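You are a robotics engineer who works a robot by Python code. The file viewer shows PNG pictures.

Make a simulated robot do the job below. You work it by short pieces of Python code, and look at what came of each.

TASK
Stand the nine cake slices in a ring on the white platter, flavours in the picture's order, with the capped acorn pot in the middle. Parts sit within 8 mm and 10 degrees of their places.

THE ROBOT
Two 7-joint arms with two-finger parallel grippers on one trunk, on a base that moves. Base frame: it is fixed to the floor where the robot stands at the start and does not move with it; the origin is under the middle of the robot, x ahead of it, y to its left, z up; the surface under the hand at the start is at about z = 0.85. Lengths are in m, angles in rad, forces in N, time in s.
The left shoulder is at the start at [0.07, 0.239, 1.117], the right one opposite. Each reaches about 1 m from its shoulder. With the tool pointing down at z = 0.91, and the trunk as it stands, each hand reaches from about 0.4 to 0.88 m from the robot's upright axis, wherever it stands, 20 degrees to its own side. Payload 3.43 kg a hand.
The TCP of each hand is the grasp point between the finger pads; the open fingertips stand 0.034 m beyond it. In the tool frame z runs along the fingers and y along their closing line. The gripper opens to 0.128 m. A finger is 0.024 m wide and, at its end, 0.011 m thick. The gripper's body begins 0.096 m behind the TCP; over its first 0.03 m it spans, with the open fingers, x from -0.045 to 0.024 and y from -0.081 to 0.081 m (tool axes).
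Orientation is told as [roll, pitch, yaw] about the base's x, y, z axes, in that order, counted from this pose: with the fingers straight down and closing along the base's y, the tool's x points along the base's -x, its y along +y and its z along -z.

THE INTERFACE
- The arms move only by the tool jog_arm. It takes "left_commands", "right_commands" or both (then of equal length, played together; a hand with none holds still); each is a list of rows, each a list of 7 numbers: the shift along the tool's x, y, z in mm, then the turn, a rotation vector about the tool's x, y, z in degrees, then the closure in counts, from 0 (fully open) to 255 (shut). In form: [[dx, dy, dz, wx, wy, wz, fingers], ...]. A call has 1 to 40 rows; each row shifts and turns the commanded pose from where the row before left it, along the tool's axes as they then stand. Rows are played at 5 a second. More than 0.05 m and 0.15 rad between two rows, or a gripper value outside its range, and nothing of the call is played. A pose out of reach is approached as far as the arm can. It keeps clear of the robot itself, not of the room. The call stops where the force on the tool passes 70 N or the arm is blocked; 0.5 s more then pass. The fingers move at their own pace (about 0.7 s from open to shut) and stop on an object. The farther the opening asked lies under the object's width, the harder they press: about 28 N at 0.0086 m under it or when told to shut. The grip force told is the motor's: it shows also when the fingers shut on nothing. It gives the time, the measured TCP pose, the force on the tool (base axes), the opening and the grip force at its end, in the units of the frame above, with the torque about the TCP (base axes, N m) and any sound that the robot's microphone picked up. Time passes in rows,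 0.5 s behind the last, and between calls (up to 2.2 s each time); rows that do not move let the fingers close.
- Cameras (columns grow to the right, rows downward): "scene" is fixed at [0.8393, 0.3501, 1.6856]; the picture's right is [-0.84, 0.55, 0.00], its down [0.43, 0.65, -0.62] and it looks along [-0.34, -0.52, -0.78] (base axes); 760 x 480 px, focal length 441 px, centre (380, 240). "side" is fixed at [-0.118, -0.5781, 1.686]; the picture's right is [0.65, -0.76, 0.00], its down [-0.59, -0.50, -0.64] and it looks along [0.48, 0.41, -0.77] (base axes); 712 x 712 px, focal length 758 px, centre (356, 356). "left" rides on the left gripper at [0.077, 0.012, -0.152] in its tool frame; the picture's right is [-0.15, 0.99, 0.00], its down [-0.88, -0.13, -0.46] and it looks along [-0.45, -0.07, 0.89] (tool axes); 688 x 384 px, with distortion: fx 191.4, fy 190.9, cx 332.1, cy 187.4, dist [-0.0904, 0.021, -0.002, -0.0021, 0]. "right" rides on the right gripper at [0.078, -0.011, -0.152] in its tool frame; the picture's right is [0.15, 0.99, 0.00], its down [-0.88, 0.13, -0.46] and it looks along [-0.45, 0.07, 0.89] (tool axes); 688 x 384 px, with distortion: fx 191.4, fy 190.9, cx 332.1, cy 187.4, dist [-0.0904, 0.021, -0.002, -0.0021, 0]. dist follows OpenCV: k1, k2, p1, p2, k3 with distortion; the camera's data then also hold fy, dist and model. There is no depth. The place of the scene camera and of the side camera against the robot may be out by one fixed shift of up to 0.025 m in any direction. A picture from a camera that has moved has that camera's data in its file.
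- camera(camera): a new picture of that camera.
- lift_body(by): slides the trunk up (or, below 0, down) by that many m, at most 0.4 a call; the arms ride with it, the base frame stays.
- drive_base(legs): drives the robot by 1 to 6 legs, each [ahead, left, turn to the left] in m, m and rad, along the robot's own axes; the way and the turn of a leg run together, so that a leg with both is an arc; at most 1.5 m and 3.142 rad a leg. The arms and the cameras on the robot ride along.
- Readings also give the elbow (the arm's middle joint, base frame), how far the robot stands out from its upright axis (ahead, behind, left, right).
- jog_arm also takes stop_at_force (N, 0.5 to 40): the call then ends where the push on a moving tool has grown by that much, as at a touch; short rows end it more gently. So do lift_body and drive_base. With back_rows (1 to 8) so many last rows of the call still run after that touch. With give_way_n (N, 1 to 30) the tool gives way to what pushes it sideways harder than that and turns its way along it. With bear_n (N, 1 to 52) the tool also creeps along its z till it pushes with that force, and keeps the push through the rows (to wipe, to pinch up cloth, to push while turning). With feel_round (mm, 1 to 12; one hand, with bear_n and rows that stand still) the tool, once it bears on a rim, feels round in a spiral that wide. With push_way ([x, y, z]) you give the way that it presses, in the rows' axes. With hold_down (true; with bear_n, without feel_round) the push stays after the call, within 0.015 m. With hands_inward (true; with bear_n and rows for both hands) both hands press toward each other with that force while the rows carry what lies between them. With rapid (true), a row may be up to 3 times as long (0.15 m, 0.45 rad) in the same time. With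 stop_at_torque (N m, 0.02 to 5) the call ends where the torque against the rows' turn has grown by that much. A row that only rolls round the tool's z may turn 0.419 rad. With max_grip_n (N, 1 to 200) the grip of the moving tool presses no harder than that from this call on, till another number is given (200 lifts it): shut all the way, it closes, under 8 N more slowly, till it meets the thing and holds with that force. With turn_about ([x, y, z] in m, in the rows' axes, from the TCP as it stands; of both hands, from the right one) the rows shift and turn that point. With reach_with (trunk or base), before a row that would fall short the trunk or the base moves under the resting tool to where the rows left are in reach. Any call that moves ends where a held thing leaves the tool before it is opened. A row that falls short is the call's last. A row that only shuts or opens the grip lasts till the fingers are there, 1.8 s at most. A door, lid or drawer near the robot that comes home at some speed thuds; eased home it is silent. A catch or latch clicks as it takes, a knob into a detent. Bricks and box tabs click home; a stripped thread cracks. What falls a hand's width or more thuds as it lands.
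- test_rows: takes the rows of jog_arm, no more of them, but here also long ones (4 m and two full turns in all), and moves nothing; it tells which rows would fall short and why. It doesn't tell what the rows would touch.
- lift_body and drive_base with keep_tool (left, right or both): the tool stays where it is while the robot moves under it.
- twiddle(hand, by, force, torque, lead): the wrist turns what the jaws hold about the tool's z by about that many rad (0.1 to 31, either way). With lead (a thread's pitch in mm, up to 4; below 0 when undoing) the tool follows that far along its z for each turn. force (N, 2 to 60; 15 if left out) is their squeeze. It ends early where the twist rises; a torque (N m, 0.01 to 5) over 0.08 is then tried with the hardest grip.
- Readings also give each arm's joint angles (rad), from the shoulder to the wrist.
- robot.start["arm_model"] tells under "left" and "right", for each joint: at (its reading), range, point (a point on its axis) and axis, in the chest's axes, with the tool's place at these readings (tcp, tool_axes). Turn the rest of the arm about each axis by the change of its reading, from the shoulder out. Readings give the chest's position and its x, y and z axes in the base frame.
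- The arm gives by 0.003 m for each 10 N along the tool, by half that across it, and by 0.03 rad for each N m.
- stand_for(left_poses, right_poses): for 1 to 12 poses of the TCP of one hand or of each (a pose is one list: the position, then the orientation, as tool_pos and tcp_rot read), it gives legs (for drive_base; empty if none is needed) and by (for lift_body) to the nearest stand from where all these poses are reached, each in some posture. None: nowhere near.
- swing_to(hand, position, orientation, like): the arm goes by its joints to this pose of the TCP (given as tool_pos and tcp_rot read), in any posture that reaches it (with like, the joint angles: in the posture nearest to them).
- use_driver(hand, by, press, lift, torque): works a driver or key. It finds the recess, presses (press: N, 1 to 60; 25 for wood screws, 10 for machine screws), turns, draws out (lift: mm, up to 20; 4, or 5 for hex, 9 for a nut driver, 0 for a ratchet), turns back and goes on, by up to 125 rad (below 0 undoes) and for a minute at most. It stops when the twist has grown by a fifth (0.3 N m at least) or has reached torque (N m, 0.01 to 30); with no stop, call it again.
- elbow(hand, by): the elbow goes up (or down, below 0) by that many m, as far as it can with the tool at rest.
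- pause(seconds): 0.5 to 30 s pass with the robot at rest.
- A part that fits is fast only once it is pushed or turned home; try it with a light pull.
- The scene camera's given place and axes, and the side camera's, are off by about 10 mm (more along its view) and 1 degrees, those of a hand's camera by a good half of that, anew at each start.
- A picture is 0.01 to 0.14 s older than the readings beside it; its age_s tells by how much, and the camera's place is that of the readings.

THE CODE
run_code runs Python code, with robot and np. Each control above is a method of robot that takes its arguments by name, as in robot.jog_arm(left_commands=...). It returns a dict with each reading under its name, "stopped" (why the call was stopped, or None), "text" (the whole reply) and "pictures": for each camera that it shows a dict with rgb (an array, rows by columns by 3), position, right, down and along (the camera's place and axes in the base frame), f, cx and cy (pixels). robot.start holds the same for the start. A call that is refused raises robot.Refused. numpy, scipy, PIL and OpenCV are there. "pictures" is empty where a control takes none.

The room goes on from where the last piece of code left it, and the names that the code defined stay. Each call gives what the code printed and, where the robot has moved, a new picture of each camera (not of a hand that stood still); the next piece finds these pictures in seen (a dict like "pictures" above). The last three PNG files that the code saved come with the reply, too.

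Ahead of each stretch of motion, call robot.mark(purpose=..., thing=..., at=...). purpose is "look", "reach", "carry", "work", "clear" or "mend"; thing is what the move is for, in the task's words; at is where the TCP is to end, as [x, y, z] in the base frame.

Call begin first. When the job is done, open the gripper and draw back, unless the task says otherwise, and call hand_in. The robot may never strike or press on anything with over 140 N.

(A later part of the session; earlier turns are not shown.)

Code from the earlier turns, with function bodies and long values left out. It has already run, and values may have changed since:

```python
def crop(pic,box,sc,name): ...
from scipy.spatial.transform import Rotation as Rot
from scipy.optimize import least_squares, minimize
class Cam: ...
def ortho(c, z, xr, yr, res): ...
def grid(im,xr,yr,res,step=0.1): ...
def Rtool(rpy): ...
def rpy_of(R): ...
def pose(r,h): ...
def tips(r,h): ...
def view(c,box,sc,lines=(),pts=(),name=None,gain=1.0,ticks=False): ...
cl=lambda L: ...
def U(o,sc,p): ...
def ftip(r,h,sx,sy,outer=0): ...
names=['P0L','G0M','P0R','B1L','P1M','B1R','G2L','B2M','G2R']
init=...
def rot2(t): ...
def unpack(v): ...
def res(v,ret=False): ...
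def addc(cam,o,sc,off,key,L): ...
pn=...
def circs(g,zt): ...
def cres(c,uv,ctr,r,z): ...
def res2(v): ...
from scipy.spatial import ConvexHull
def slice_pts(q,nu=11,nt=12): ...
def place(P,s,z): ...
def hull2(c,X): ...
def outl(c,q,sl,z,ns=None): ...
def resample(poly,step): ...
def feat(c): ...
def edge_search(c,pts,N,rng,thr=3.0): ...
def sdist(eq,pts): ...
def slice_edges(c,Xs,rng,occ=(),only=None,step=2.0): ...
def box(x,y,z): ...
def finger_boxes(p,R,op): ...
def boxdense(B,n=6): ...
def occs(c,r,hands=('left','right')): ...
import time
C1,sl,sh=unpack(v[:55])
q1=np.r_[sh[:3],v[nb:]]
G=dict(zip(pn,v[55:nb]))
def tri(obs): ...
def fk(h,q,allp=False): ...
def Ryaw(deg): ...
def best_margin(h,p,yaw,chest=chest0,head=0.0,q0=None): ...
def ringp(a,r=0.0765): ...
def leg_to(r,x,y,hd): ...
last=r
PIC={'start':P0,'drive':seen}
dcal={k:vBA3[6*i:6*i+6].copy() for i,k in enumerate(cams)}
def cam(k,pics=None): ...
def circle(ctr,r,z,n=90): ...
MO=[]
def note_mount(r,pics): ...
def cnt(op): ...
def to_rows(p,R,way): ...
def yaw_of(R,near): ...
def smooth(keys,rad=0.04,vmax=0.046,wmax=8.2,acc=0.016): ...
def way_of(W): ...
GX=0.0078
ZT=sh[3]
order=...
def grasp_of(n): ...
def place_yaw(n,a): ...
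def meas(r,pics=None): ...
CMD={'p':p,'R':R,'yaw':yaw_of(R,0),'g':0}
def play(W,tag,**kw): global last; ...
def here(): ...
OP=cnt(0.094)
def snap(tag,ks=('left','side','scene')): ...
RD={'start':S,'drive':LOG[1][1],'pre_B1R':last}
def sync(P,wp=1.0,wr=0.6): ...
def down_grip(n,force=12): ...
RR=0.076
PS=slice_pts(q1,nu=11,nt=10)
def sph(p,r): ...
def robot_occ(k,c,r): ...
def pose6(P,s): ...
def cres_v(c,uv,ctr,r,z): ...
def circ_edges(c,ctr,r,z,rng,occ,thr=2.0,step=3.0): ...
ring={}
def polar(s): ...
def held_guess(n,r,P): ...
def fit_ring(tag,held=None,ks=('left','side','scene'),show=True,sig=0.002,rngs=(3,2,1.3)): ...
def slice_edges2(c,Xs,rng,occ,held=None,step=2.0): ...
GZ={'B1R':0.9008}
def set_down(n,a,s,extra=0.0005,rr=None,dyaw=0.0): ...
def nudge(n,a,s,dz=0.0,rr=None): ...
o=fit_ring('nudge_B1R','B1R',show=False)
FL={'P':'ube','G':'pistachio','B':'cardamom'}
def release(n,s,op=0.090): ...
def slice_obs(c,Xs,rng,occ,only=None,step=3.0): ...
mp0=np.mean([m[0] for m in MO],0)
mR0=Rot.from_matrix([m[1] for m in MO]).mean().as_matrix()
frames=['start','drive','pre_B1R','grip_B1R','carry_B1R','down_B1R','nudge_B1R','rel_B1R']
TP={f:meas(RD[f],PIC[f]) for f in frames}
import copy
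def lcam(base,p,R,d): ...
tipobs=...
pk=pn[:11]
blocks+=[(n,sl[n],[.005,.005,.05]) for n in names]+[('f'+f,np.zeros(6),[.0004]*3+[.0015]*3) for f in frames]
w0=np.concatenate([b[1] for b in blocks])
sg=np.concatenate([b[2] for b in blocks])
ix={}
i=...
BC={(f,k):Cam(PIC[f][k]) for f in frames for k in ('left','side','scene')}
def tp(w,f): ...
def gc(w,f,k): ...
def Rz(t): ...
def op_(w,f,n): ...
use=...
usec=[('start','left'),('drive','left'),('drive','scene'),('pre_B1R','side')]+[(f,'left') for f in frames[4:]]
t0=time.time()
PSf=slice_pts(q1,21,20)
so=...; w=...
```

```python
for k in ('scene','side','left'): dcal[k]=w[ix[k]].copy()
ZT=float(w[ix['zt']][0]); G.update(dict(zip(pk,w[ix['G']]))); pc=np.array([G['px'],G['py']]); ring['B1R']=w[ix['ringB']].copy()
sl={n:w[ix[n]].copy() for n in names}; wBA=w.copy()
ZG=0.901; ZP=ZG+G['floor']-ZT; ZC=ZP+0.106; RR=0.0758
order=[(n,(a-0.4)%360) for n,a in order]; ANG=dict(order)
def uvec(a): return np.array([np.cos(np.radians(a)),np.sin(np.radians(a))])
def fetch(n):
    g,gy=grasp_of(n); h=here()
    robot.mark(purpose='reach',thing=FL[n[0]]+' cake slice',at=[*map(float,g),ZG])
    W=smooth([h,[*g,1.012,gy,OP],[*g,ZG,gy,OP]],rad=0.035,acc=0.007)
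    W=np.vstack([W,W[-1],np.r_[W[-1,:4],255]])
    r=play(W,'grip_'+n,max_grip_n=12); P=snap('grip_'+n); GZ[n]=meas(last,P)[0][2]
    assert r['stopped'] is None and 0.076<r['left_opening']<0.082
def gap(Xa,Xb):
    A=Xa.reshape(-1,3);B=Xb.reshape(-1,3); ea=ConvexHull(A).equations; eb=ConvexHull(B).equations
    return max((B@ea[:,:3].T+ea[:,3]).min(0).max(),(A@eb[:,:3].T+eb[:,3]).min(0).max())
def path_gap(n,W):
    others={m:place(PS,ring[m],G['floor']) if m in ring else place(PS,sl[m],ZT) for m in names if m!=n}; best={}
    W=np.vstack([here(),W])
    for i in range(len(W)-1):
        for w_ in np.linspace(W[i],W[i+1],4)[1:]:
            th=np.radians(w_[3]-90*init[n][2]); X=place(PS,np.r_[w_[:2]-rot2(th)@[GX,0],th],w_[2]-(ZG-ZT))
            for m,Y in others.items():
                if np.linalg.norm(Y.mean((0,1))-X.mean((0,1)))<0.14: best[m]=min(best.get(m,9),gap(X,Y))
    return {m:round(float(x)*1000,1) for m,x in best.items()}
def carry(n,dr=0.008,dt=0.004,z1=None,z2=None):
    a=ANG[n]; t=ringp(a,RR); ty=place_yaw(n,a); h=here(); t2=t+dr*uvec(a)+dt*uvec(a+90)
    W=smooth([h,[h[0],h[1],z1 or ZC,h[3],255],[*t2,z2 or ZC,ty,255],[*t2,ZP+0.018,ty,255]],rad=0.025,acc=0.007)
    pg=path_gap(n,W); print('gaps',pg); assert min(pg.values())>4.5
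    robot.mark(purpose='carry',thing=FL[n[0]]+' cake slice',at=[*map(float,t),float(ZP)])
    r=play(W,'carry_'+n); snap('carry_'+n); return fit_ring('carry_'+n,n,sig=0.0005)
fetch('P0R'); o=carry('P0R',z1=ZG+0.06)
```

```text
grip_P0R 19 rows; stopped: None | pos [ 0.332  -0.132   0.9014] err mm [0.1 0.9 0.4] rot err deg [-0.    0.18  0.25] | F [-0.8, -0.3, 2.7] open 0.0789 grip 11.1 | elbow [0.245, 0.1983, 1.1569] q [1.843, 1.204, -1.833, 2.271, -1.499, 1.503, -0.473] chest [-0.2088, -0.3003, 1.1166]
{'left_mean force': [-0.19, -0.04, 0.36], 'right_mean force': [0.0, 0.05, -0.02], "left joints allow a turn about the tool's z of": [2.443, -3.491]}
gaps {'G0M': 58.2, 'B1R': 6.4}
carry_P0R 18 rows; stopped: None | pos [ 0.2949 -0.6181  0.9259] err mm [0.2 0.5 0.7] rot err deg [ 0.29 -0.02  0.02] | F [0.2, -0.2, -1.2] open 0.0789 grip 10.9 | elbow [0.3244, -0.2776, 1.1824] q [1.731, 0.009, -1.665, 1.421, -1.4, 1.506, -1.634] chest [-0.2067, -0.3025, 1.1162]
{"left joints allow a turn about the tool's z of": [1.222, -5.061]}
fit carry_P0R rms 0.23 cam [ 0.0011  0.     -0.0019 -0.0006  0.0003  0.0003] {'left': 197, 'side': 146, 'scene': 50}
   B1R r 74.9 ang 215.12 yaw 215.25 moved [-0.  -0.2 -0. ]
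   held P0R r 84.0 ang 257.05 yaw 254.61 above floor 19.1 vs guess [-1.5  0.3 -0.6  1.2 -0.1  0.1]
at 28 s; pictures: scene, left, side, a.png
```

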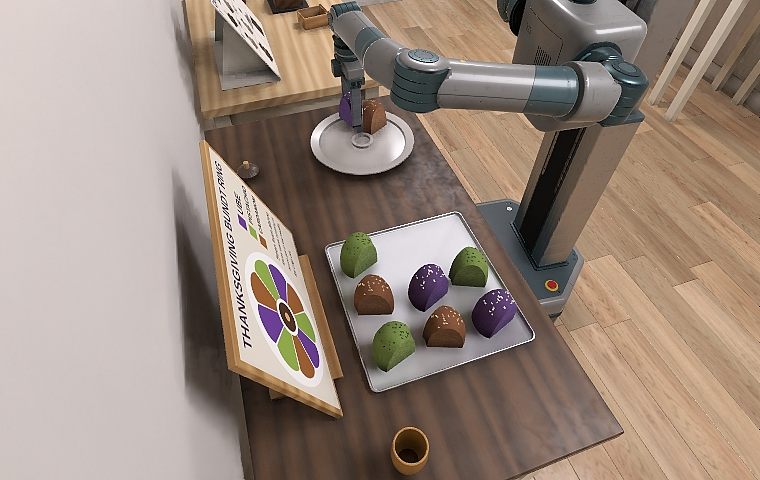

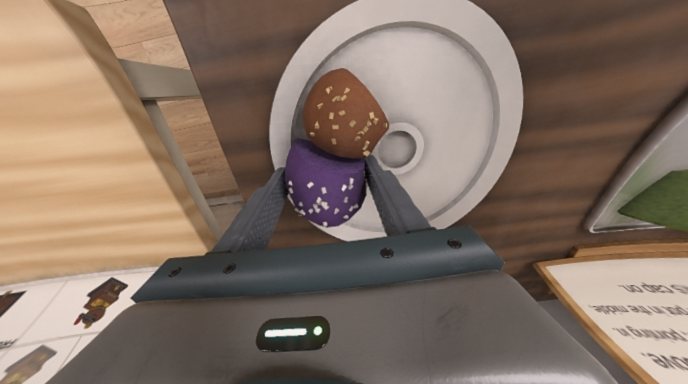

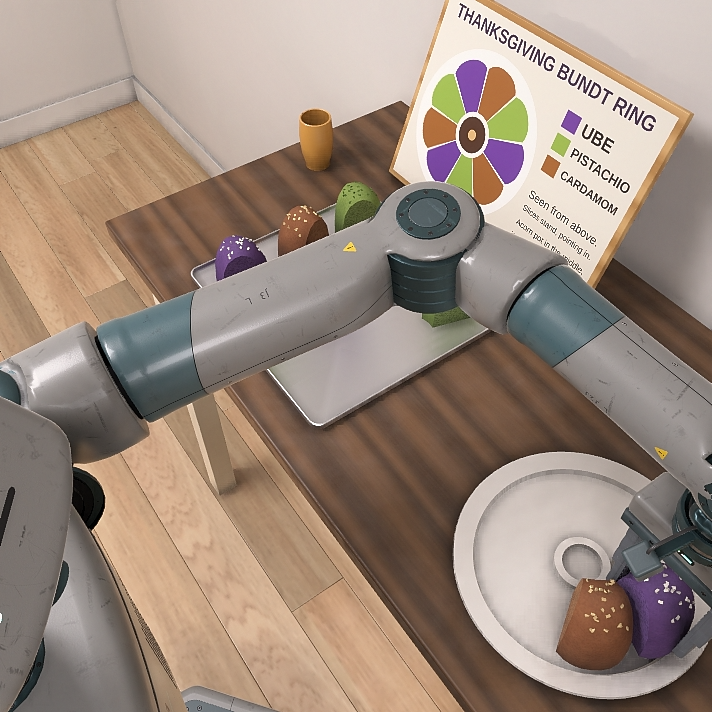

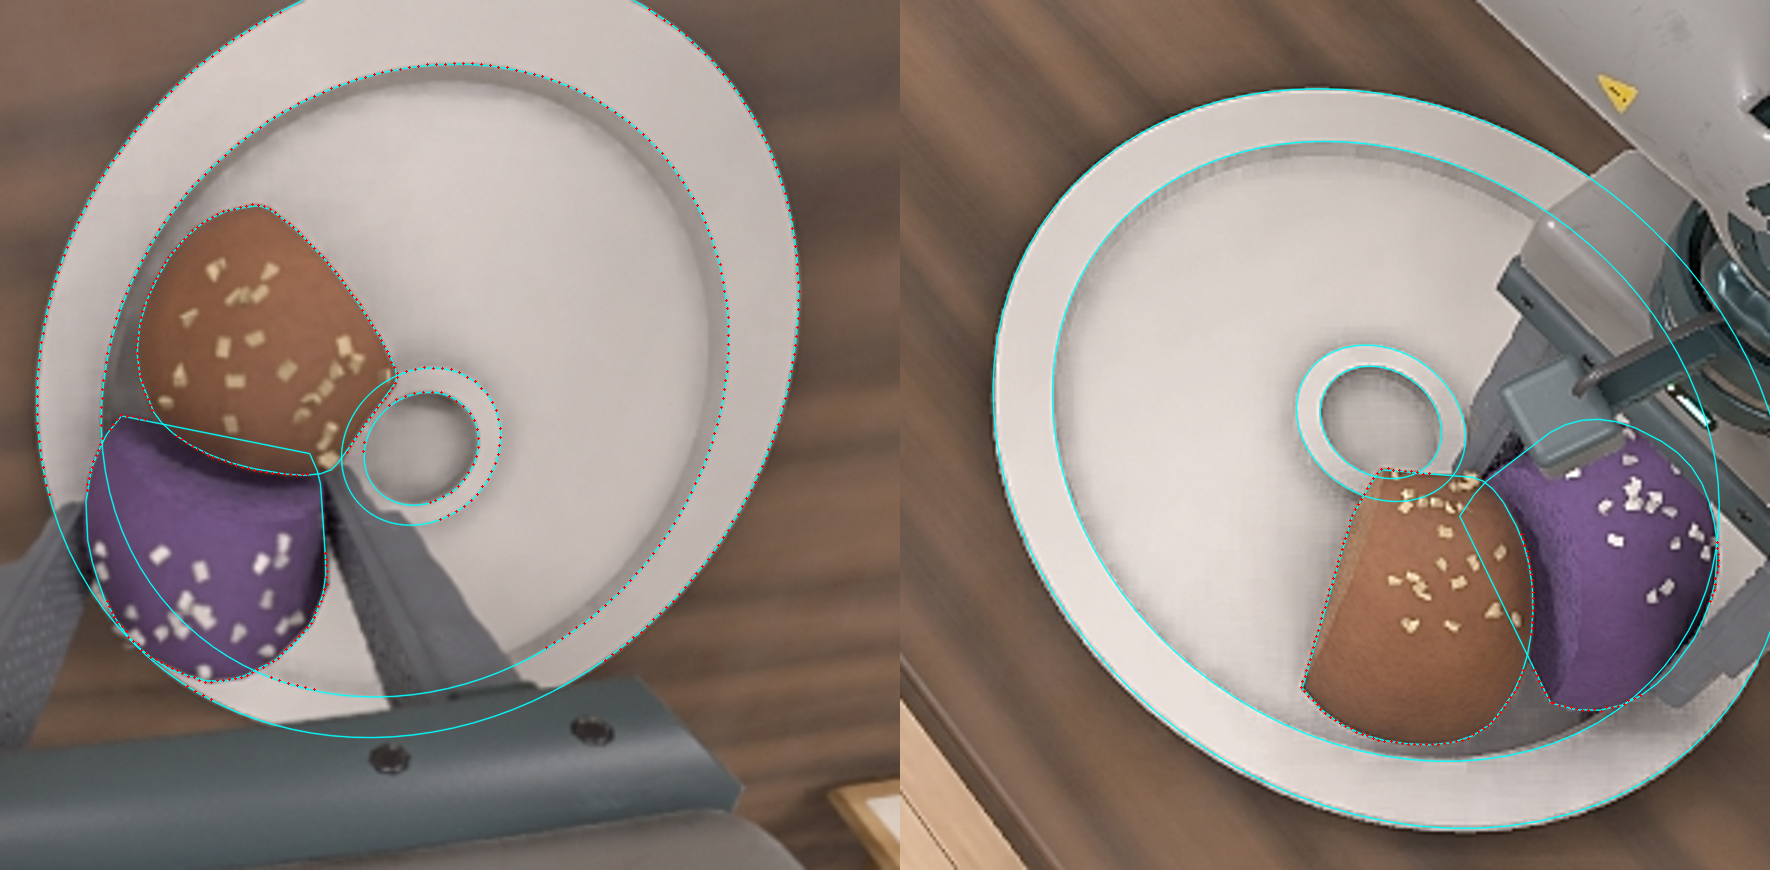

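```python
def resid(n,s,rr=None,a=None):
    a=ANG[n] if a is None else a; cur=s[:2]+rot2(s[2])@[GX,0]
    return ringp(a,rr or RR)-cur,(a-np.degrees(s[2])+180)%360-180,s[3]-G['floor']
def lower(n,s,rr=None,a=None):
    d,dy,dz=resid(n,s,rr,a); h=np.array(here())
    e=h+[d[0],d[1],-(dz-0.0045),dy,0]; m=e+[0,0,0.007,0,0]
    W=smooth([h,m,e],rad=0.004,vmax=0.005,acc=0.0015,wmax=2)
    r=play(W,'in_'+n,stop_at_force=6); snap('in_'+n); o=fit_ring('in_'+n,n,sig=0.0007)
    assert r['stopped'] is None
    d,dy,dz=resid(n,o[n],rr,a); print(' residual',np.round(d*1000,1),round(dy,2),round(dz*1000,1)); assert np.linalg.norm(d)<0.003 and 0.001<dz<0.0075
    h=np.array(here()); e=h+[d[0],d[1],-(dz+0.0003),dy,0]; m=e+[0,0,dz*0.65,0,0]
    r=play(np.array([m,e+[0,0,dz*0.25,0,0],e,e,e]),'down_'+n,stop_at_force=7); snap('down_'+n); return fit_ring('down_'+n,n,sig=0.0007)
o=lower('P0R',o['P0R'])
```

```text
in_P0R 4 rows; stopped: None | pos [ 0.2959 -0.6104  0.9108] err mm [ 1.7 -0.4  0.2] rot err deg [ 0.5   0.11 -0.06] | F [-0.2, -0.1, -0.9] open 0.0789 grip 10.6 | elbow [0.329, -0.2727, 1.1749] q [1.712, 0.028, -1.681, 1.454, -1.417, 1.489, -1.611] chest [-0.2068, -0.3025, 1.1162]
{"left joints allow a turn about the tool's z of": [1.396, -5.061]}
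fit in_P0R rms 0.23 cam [ 0.0005 -0.0004 -0.001   0.0005  0.003   0.0003] {'left': 198, 'side': 128, 'scene': 36}
   B1R r 74.9 ang 215.05 yaw 215.16 moved [-0.1 -0.2 -0.1]
   held P0R r 75.4 ang 255.79 yaw 256.16 above floor 4.4 vs guess [-2.   0.6  0.5  0.9 -0.1 -0. ]
 residual [-0.8 -0.2] -0.96 4.4
down_P0R 5 rows; stopped: None | pos [ 0.2918 -0.6112  0.9069] err mm [-1.6 -1.   1. ] rot err deg [0.28 0.16 0.38] | F [-0.8, 0.7, 1.9] open 0.0789 grip 10.5 | elbow [0.3302, -0.272, 1.1686] q [1.707, 0.026, -1.682, 1.459, -1.424, 1.482, -1.614] chest [-0.2072, -0.3023, 1.1163]
{'left_mean force': [0.22, 0.25, 0.15], 'right_mean force': [0.05, 0.15, -0.34], "left joints allow a turn about the tool's z of": [1.396, -5.061]}
fit down_P0R rms 0.23 cam [-0.     -0.0016  0.     -0.0003  0.0022  0.0005] {'left': 198, 'side': 124, 'scene': 36}
   B1R r 74.9 ang 215.07 yaw 215.16 moved [-0.1 -0.2 -0.1]
   held P0R r 76.8 ang 254.26 yaw 256.08 above floor -0.1 vs guess [-1.4  0.6  0.9  0.  -0.1 -0. ]
at 31 s; pictures: scene, left, side, a.png
```

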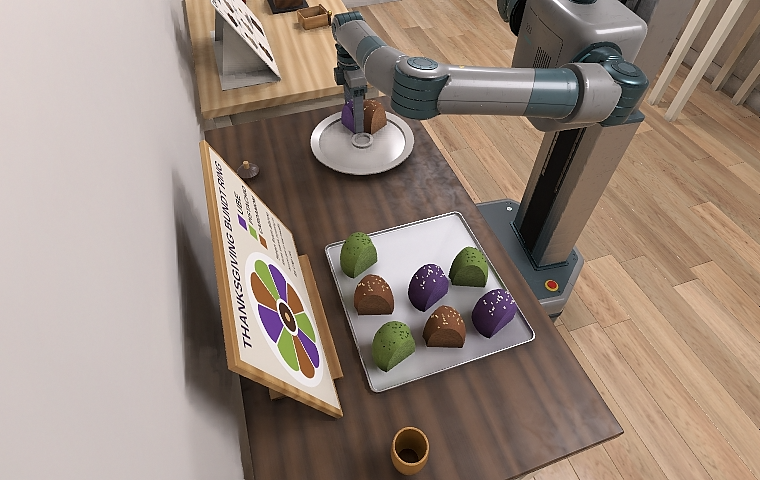

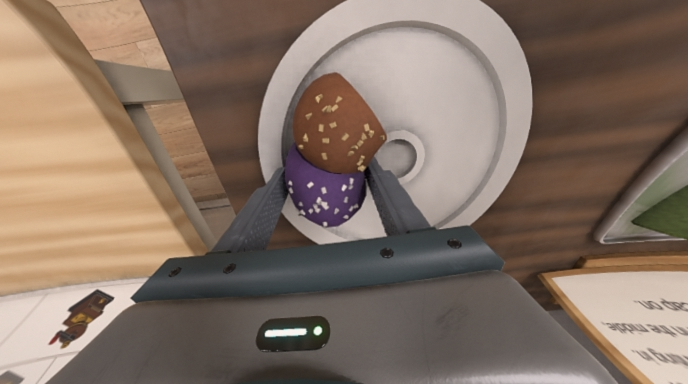

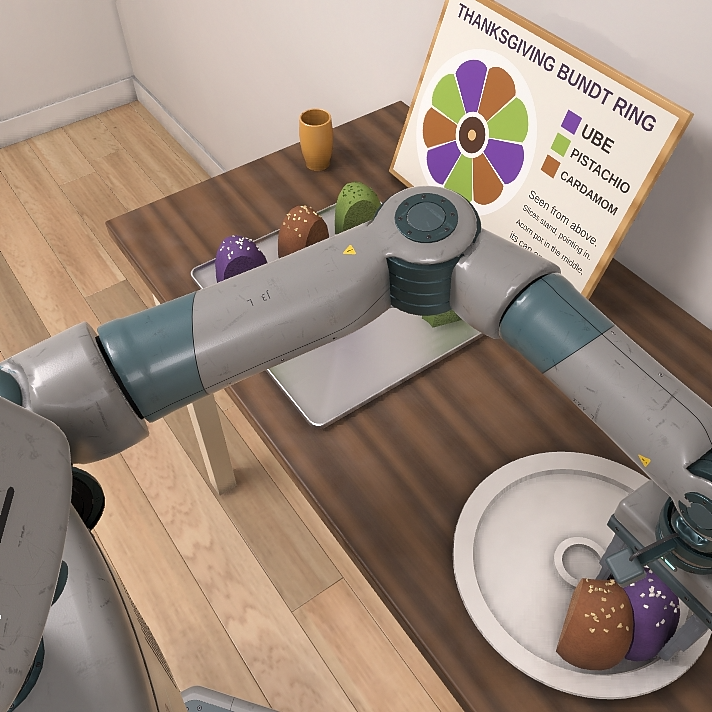

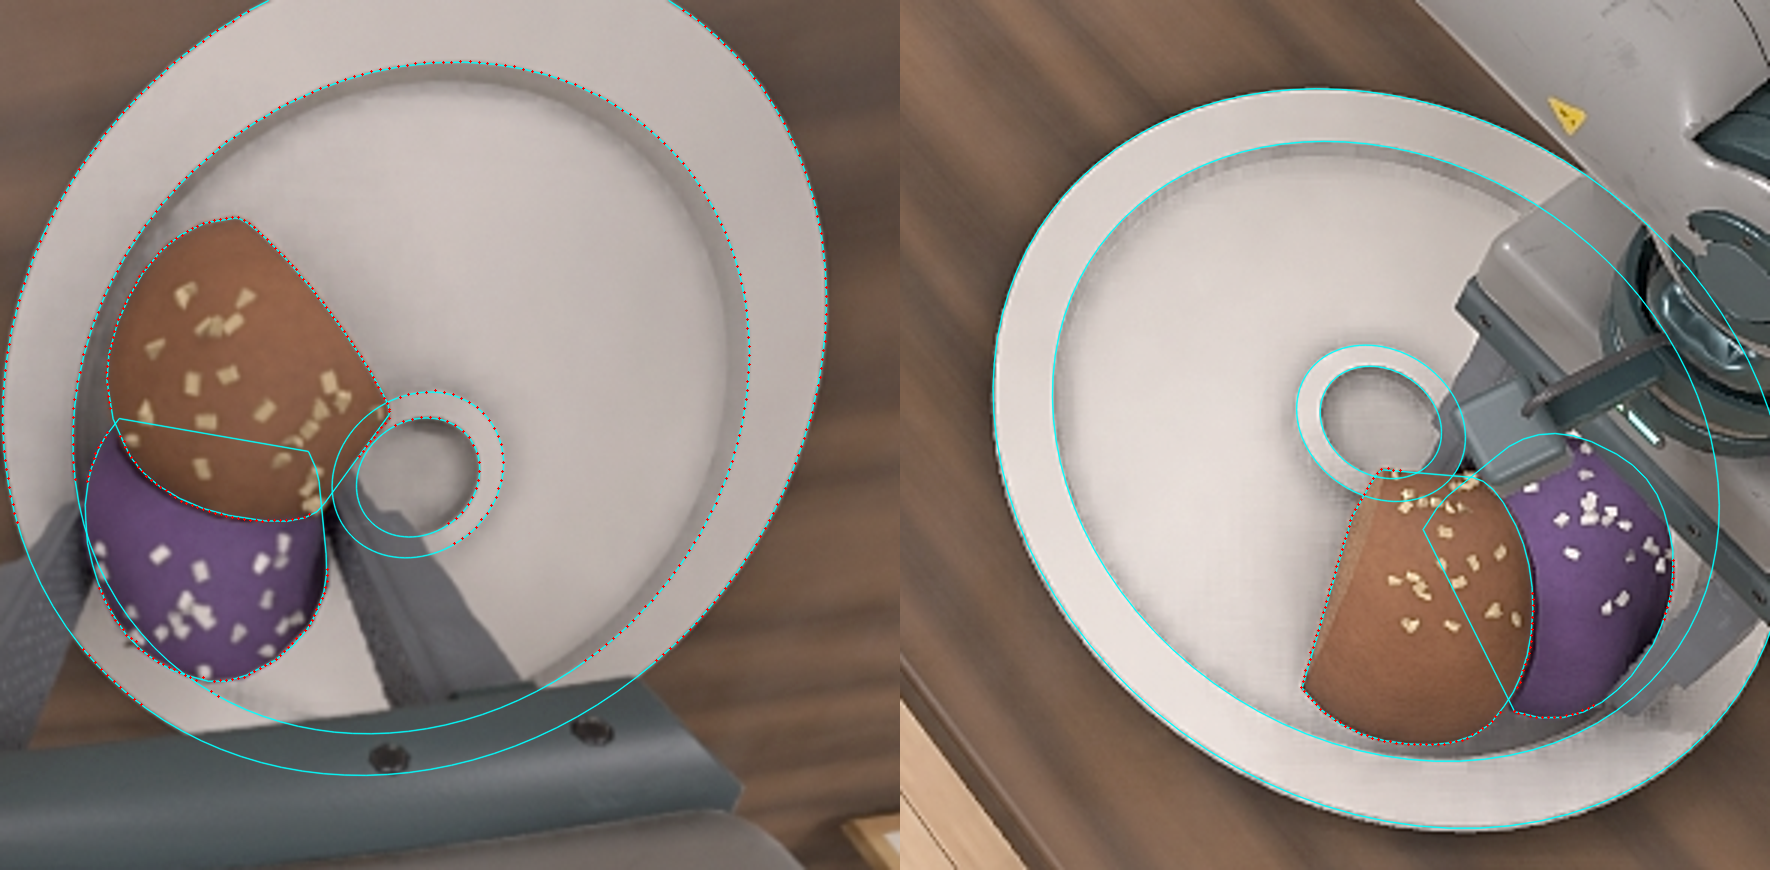

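```python
r=release('P0R',o['P0R'])
fetch('G2R'); o=carry('G2R',z1=ZG+0.06,z2=ZP+0.09,dt=0.006)
```

```text
rel_P0R 6 rows; stopped: None | pos [ 0.2926 -0.6098  0.9903] err mm [-0.8  0.4 -1.7] rot err deg [0.28 0.16 0.38] | F [0.0, 0.1, 0.1] open 0.0901 grip 0.0 | elbow [0.3218, -0.269, 1.2179] q [1.81, 0.026, -1.6, 1.421, -1.332, 1.587, -1.639] chest [-0.2071, -0.3024, 1.1162]
{"left joints allow a turn about the tool's z of": [1.222, -5.061]}
fit rel_P0R rms 0.23 cam [ 0.0004 -0.0017 -0.0007  0.0004 -0.0001 -0.0008] {'left': 147, 'side': 208, 'scene': 55}
   B1R r 74.8 ang 215.16 yaw 215.35 moved [ 0.1 -0.2  0.1]
   P0R r 76.5 ang 254.30 yaw 256.45 moved [0.1 0.2 0.4]
grip_G2R 20 rows; stopped: None | pos [ 0.5413 -0.1863  0.9039] err mm [ 2.1 -0.3  2.9] rot err deg [-0.1   0.08  0.12] | F [0.4, 0.3, 1.9] open 0.079 grip 10.4 | elbow [0.328, 0.0773, 1.1666] q [1.763, 0.871, -1.817, 1.518, -1.442, 1.478, -0.773] chest [-0.2071, -0.3006, 1.1176]
{'left_mean force': [-0.16, 0.03, 0.38], 'right_mean force': [0.04, -0.14, 0.1], "left joints allow a turn about the tool's z of": [2.094, -3.84]}
gaps {'B2M': 54.0, 'P0R': 12.1, 'B1R': 35.9}
carry_G2R 17 rows; stopped: None | pos [ 0.3557 -0.6093  0.925 ] err mm [ 2.3  0.5 -0.2] rot err deg [ 0.28 -0.06  0.3 ] | F [0.3, -0.6, -0.9] open 0.079 grip 10.2 | elbow [0.3318, -0.2702, 1.1831] q [1.733, 0.035, -1.705, 1.29, -1.382, 1.497, -1.091] chest [-0.2072, -0.304, 1.1174]
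{"left joints allow a turn about the tool's z of": [1.92, -4.538]}
fit carry_G2R rms 0.26 cam [ 0.0003 -0.0003 -0.0006  0.0015  0.0014 -0.0011] {'left': 294, 'side': 219, 'scene': 49}
   B1R r 74.8 ang 215.24 yaw 215.32 moved [ 0.  -0.1 -0. ]
   P0R r 76.5 ang 254.19 yaw 255.99 moved [-0.1  0.  -0.5]
   held G2R r 84.3 ang 299.85 yaw 295.20 above floor 16.4 vs guess [-1.1 -0.2 -0.3  1.4  0.1  0.2]
at 42 s; pictures: scene, left, side, a.png
```

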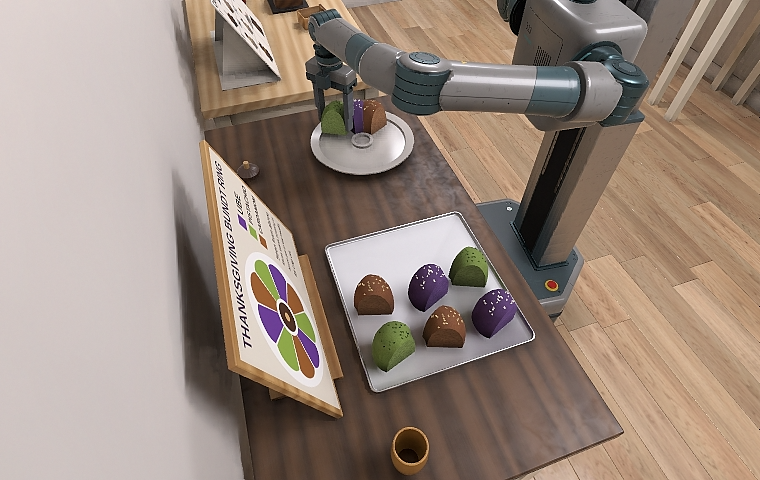

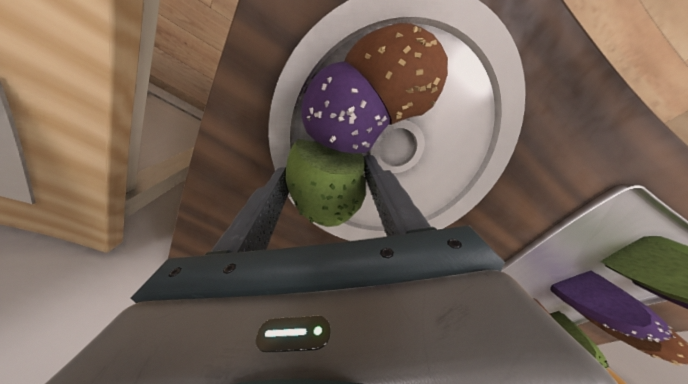

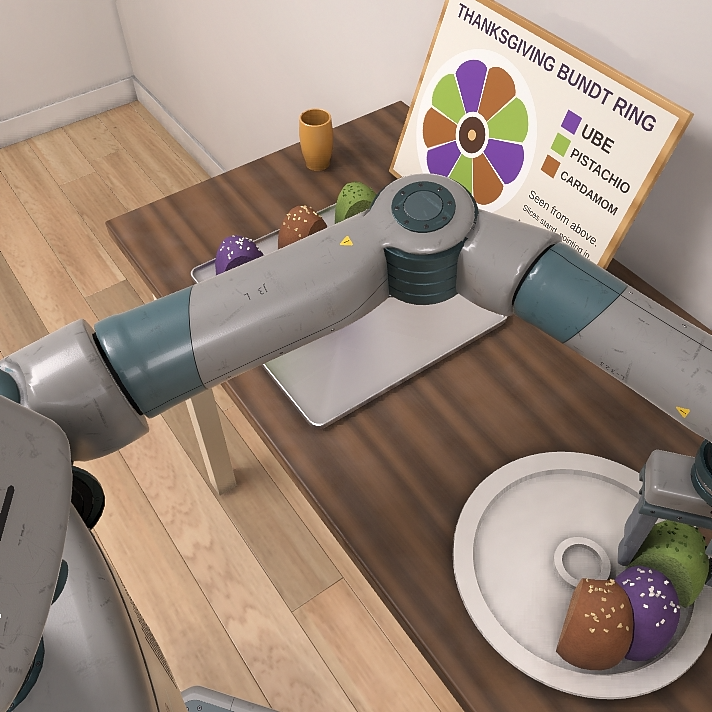

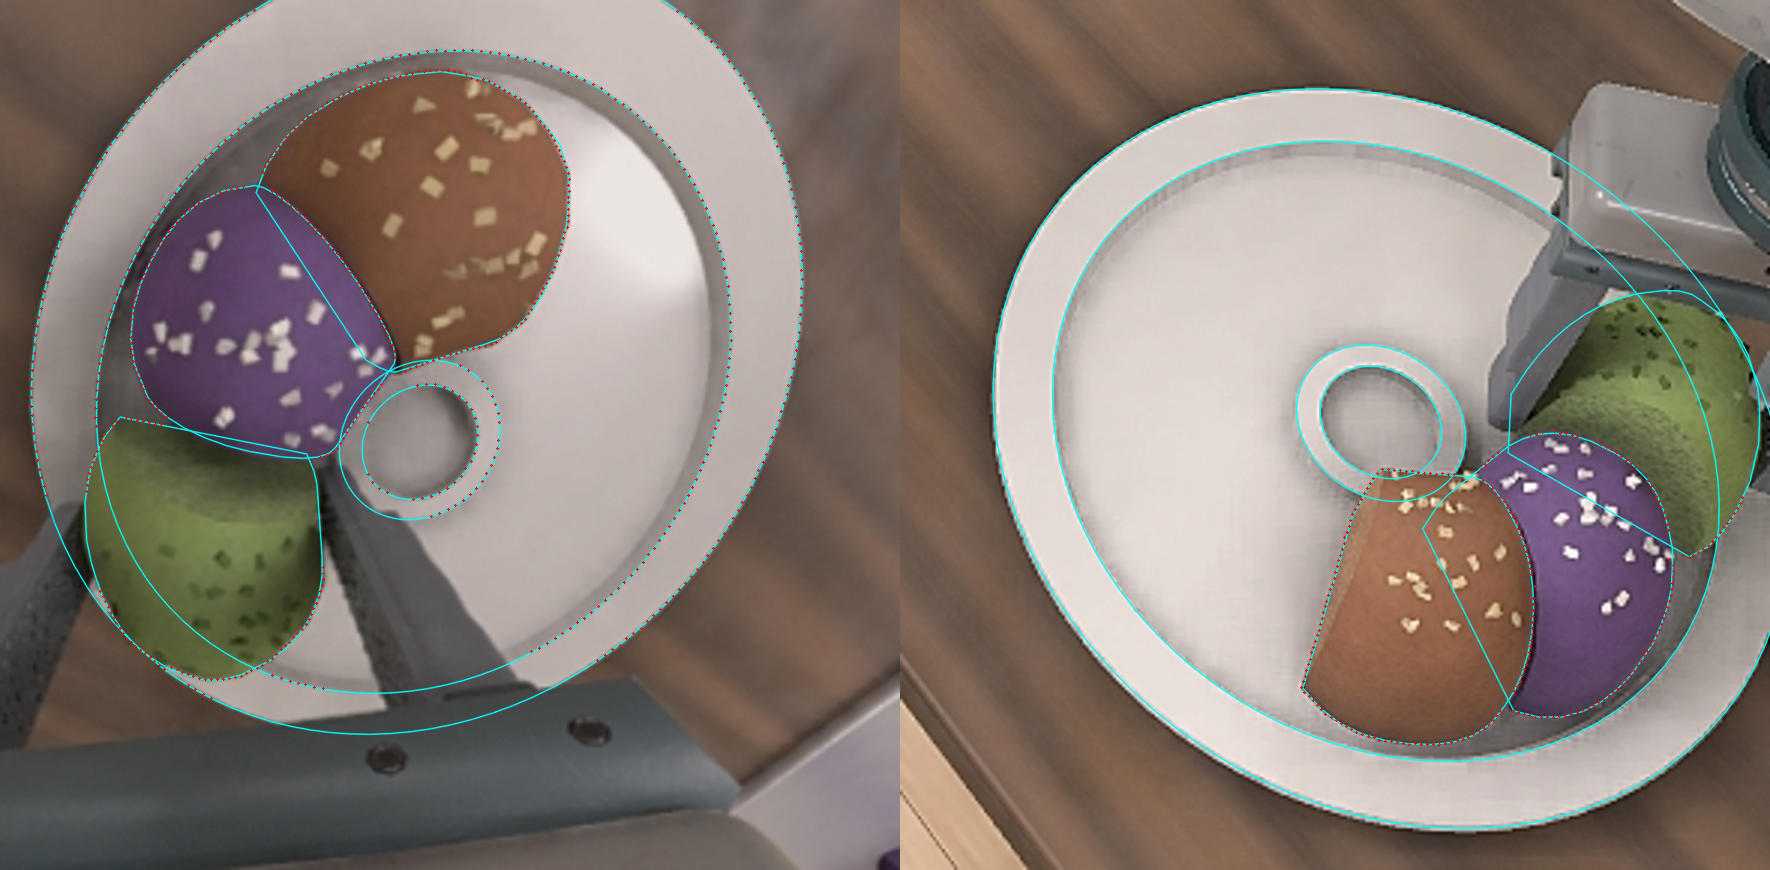

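```python
def lower(n,s,rr=None,a=None,gain=0.5):
    d,dy,dz=resid(n,s,rr,a); h=np.array(here())
    e=h+[d[0],d[1],-(dz-0.0045),dy,0]; m=e+[0,0,0.007,0,0]
    W=smooth([h,m,e],rad=0.004,vmax=0.005,acc=0.0015,wmax=2)
    r=play(W,'in_'+n,stop_at_force=6); snap('in_'+n); o=fit_ring('in_'+n,n,sig=0.0007)
    assert r['stopped'] is None
    d,dy,dz=resid(n,o[n],rr,a); print(' residual',np.round(d*1000,1),round(dy,2),round(dz*1000,1)); assert np.linalg.norm(d)<0.003 and 0.001<dz<0.0075
    h=np.array(here()); e=h+[d[0]*gain,d[1]*gain,-(dz+0.0003),dy*gain,0]; m=e+[0,0,dz*0.65,0,0]
    r=play(np.array([m,e+[0,0,dz*0.25,0,0],e,e,e]),'down_'+n,stop_at_force=7); snap('down_'+n); return fit_ring('down_'+n,n,sig=0.0007)
ring.update({k:o[k] for k in ring})
o=lower('G2R',o['G2R'])
```

```text
in_G2R 4 rows; stopped: None | pos [ 0.345  -0.6055  0.9128] err mm [ 1.3 -0.2 -0.5] rot err deg [0.34 0.1  0.29] | F [0.7, 0.0, -0.8] open 0.079 grip 10.6 | elbow [0.3336, -0.2652, 1.1791] q [1.721, 0.045, -1.712, 1.339, -1.395, 1.478, -1.054] chest [-0.2072, -0.304, 1.1174]
{"left joints allow a turn about the tool's z of": [1.92, -4.189]}
fit in_G2R rms 0.28 cam [ 0.     -0.0016 -0.0013 -0.      0.0004  0.0004] {'left': 306, 'side': 199, 'scene': 43}
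   B1R r 74.8 ang 215.26 yaw 215.29 moved [-0.  -0.1 -0. ]
   P0R r 76.5 ang 254.20 yaw 255.20 moved [ 0.1 -0.  -0.8]
   held G2R r 75.9 ang 295.38 yaw 296.69 above floor 4.4 vs guess [-0.8 -0.3  1.1  1.5  0.  -0. ]
 residual [-0.3 -0. ] -1.49 4.4
down_G2R 5 rows; stopped: None | pos [ 0.344  -0.6055  0.9078] err mm [ 0.4 -0.1 -0.9] rot err deg [ 0.36 -0.09  0.06] | F [-0.2, 1.0, 1.1] open 0.079 grip 10.4 | elbow [0.3316, -0.2674, 1.1751] q [1.716, 0.045, -1.714, 1.34, -1.4, 1.475, -1.07] chest [-0.2075, -0.3038, 1.1174]
{'left_mean force': [0.53, 0.98, 1.23], 'right_mean force': [-0.3, 0.17, 0.13], "left joints allow a turn about the tool's z of": [1.92, -4.189]}
fit down_G2R rms 0.29 cam [-0.0003  0.0001 -0.0003  0.0008  0.0013  0.0013] {'left': 310, 'side': 192, 'scene': 39}
   B1R r 74.9 ang 215.23 yaw 215.33 moved [-0.1 -0.   0. ]
   P0R r 76.5 ang 254.17 yaw 255.04 moved [ 0.1 -0.  -0.9]
   held G2R r 75.8 ang 294.92 yaw 295.57 above floor -0.2 vs guess [ 0.2 -0.2  1.   1.7  0.1 -0. ]
at 44 s; pictures: scene, left, side, a.png
```

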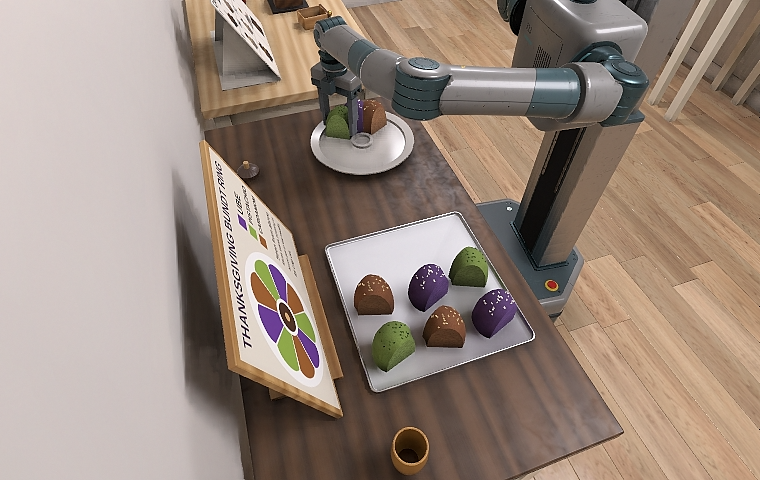

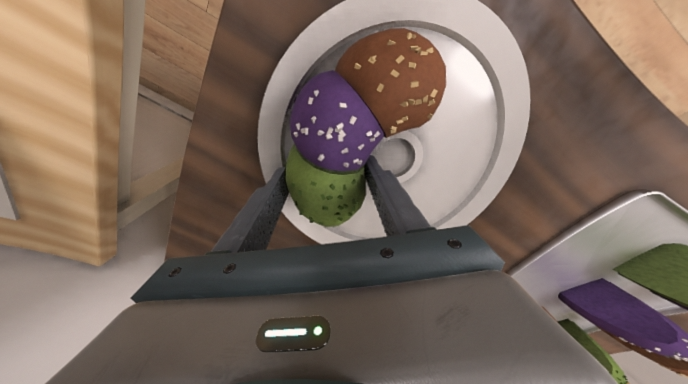

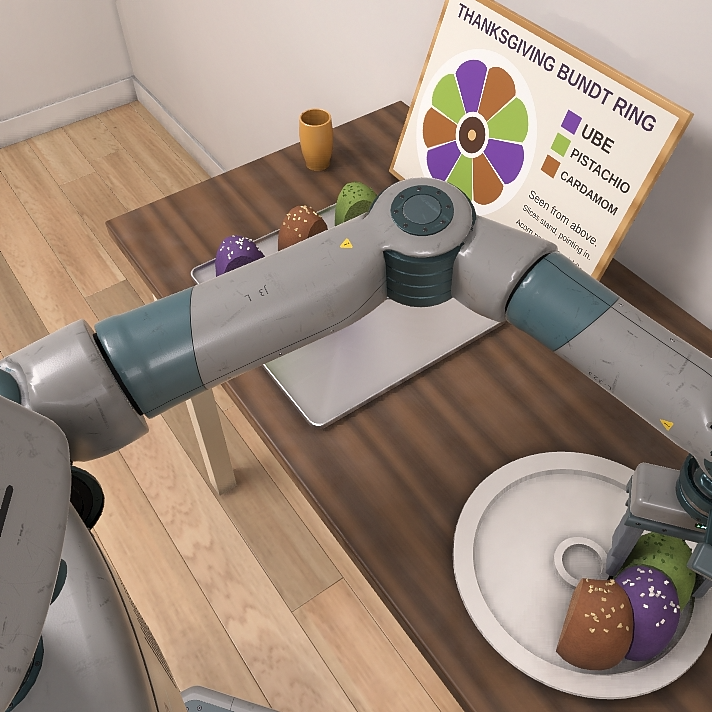

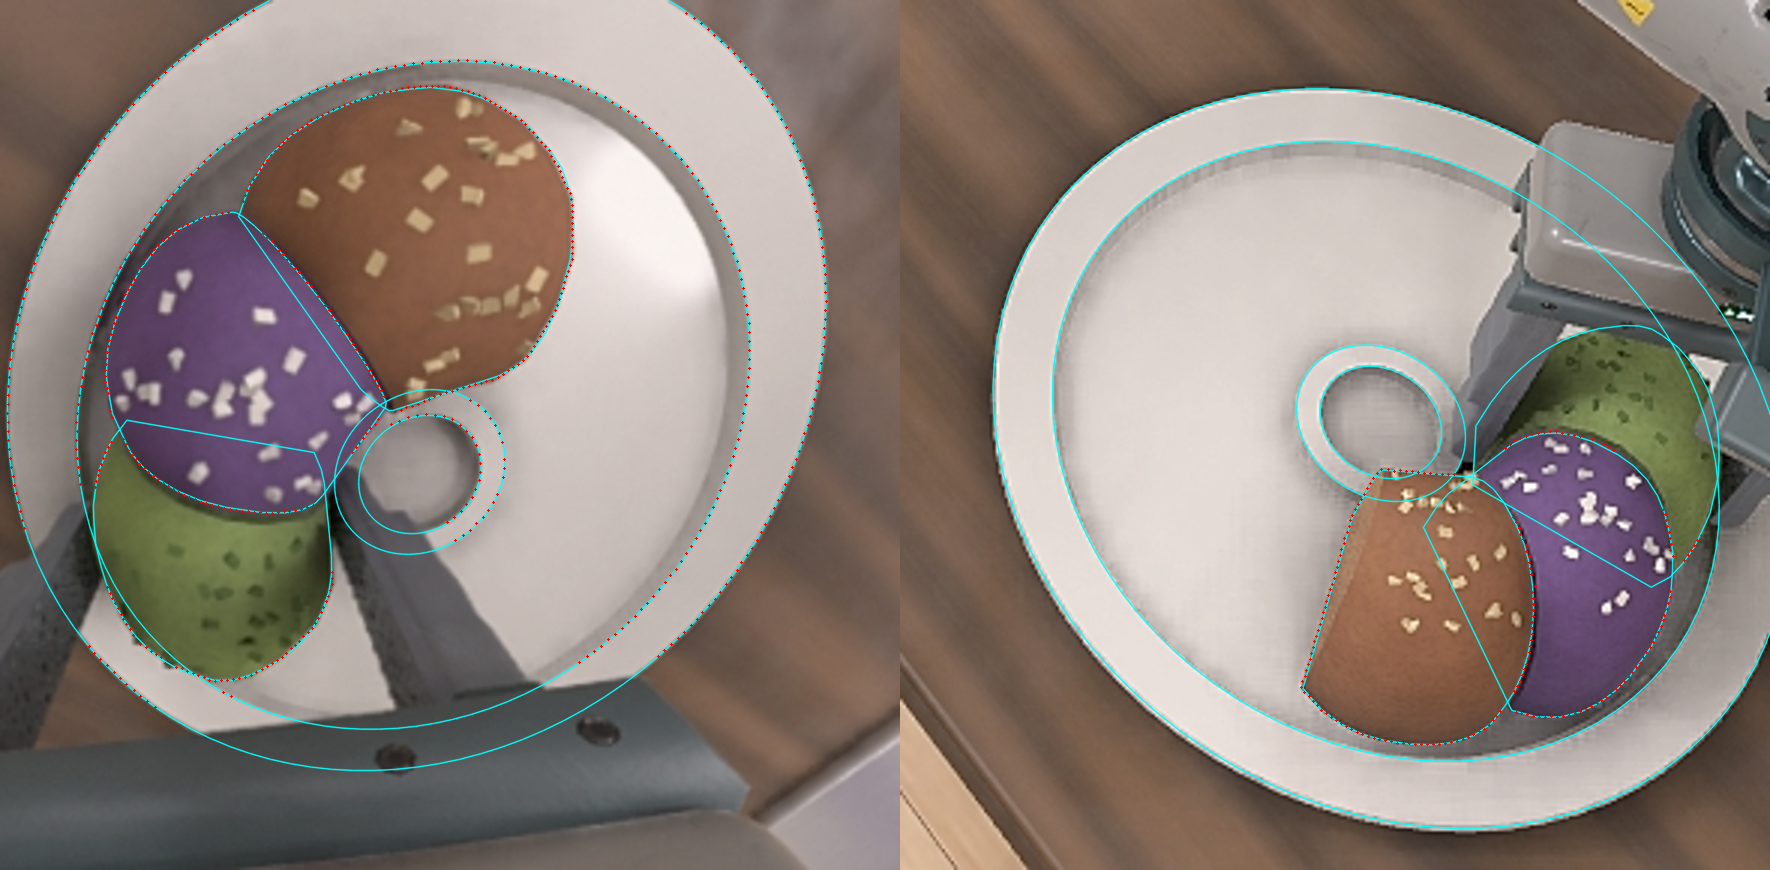

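```python
r=release('G2R',o['G2R'])
CMD['p']=CMD['p']+[0.0007,0,0.0005]
fetch('B2M'); o=carry('B2M',z1=ZG+0.06,z2=ZP+0.07,dt=0.006)
```

```text
rel_G2R 5 rows; stopped: None | pos [ 0.3416 -0.6029  0.9893] err mm [-2.   2.5 -2.7] rot err deg [ 0.36 -0.09  0.06] | F [-0.4, 0.4, 0.3] open 0.09 grip 0.1 | elbow [0.3232, -0.2624, 1.2247] q [1.827, 0.044, -1.665, 1.309, -1.304, 1.562, -1.094] chest [-0.2066, -0.3043, 1.1171]
{"left joints allow a turn about the tool's z of": [1.92, -4.538]}
fit rel_G2R rms 0.27 cam [ 0.0018 -0.0008  0.     -0.0012 -0.0006 -0.0005] {'left': 199, 'side': 286, 'scene': 74}
   B1R r 74.9 ang 215.12 yaw 215.41 moved [-0.2  0.1  0.1]
   P0R r 76.3 ang 254.99 yaw 257.29 moved [ 0.9 -0.1  1.3]
   G2R r 75.8 ang 295.08 yaw 295.63 moved [0.2 0.  0.1]
grip_B2M 21 rows; stopped: None | pos [ 0.5658 -0.0773  0.8999] err mm [-1.8  0.3 -1.1] rot err deg [0.29 0.   0.25] | F [0.3, 0.9, 1.0] open 0.0791 grip 10.4 | elbow [0.3006, 0.13, 1.1607] q [1.78, 1.012, -1.847, 1.431, -1.452, 1.492, -0.998] chest [-0.2072, -0.3003, 1.1166]
{'left_mean force': [-0.14, -0.03, 0.06], 'right_mean force': [-0.08, 0.08, 0.11], "left joints allow a turn about the tool's z of": [1.92, -4.014]}
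gaps {'P1M': 34.3, 'G2L': 55.3, 'G2R': 11.0, 'P0R': 38.3, 'B1R': 52.3}
carry_B2M 27 rows; stopped: None | pos [ 0.3884 -0.5676  0.9239] err mm [-2.5 -1.3 -1.3] rot err deg [ 0.02  0.05 -0.02] | F [-0.5, 0.2, -0.9] open 0.0791 grip 10.6 | elbow [0.3294, -0.2379, 1.2343] q [1.874, 0.099, -1.951, 1.335, -1.187, 1.316, 2.635] chest [-0.2078, -0.3021, 1.1175]
{"left joints allow a turn about the tool's z of": [5.585, -0.698]}
fit carry_B2M rms 0.27 cam [ 0.001  -0.0004 -0.0007  0.0017  0.0006  0.0029] {'left': 99, 'side': 288, 'scene': 62}
   B1R r 74.9 ang 215.15 yaw 215.41 moved [ 0. -0. -0.]
   P0R r 76.3 ang 254.97 yaw 257.34 moved [-0.   0.   0.1]
   G2R r 75.8 ang 295.18 yaw 295.60 moved [ 0.1  0.1 -0. ]
   held B2M r 83.4 ang 339.85 yaw 335.66 above floor 18.2 vs guess [ 2.2  2.1  0.4  0.2  0.3 -0. ]
at 58 s; pictures: scene, left, side, a.png
```

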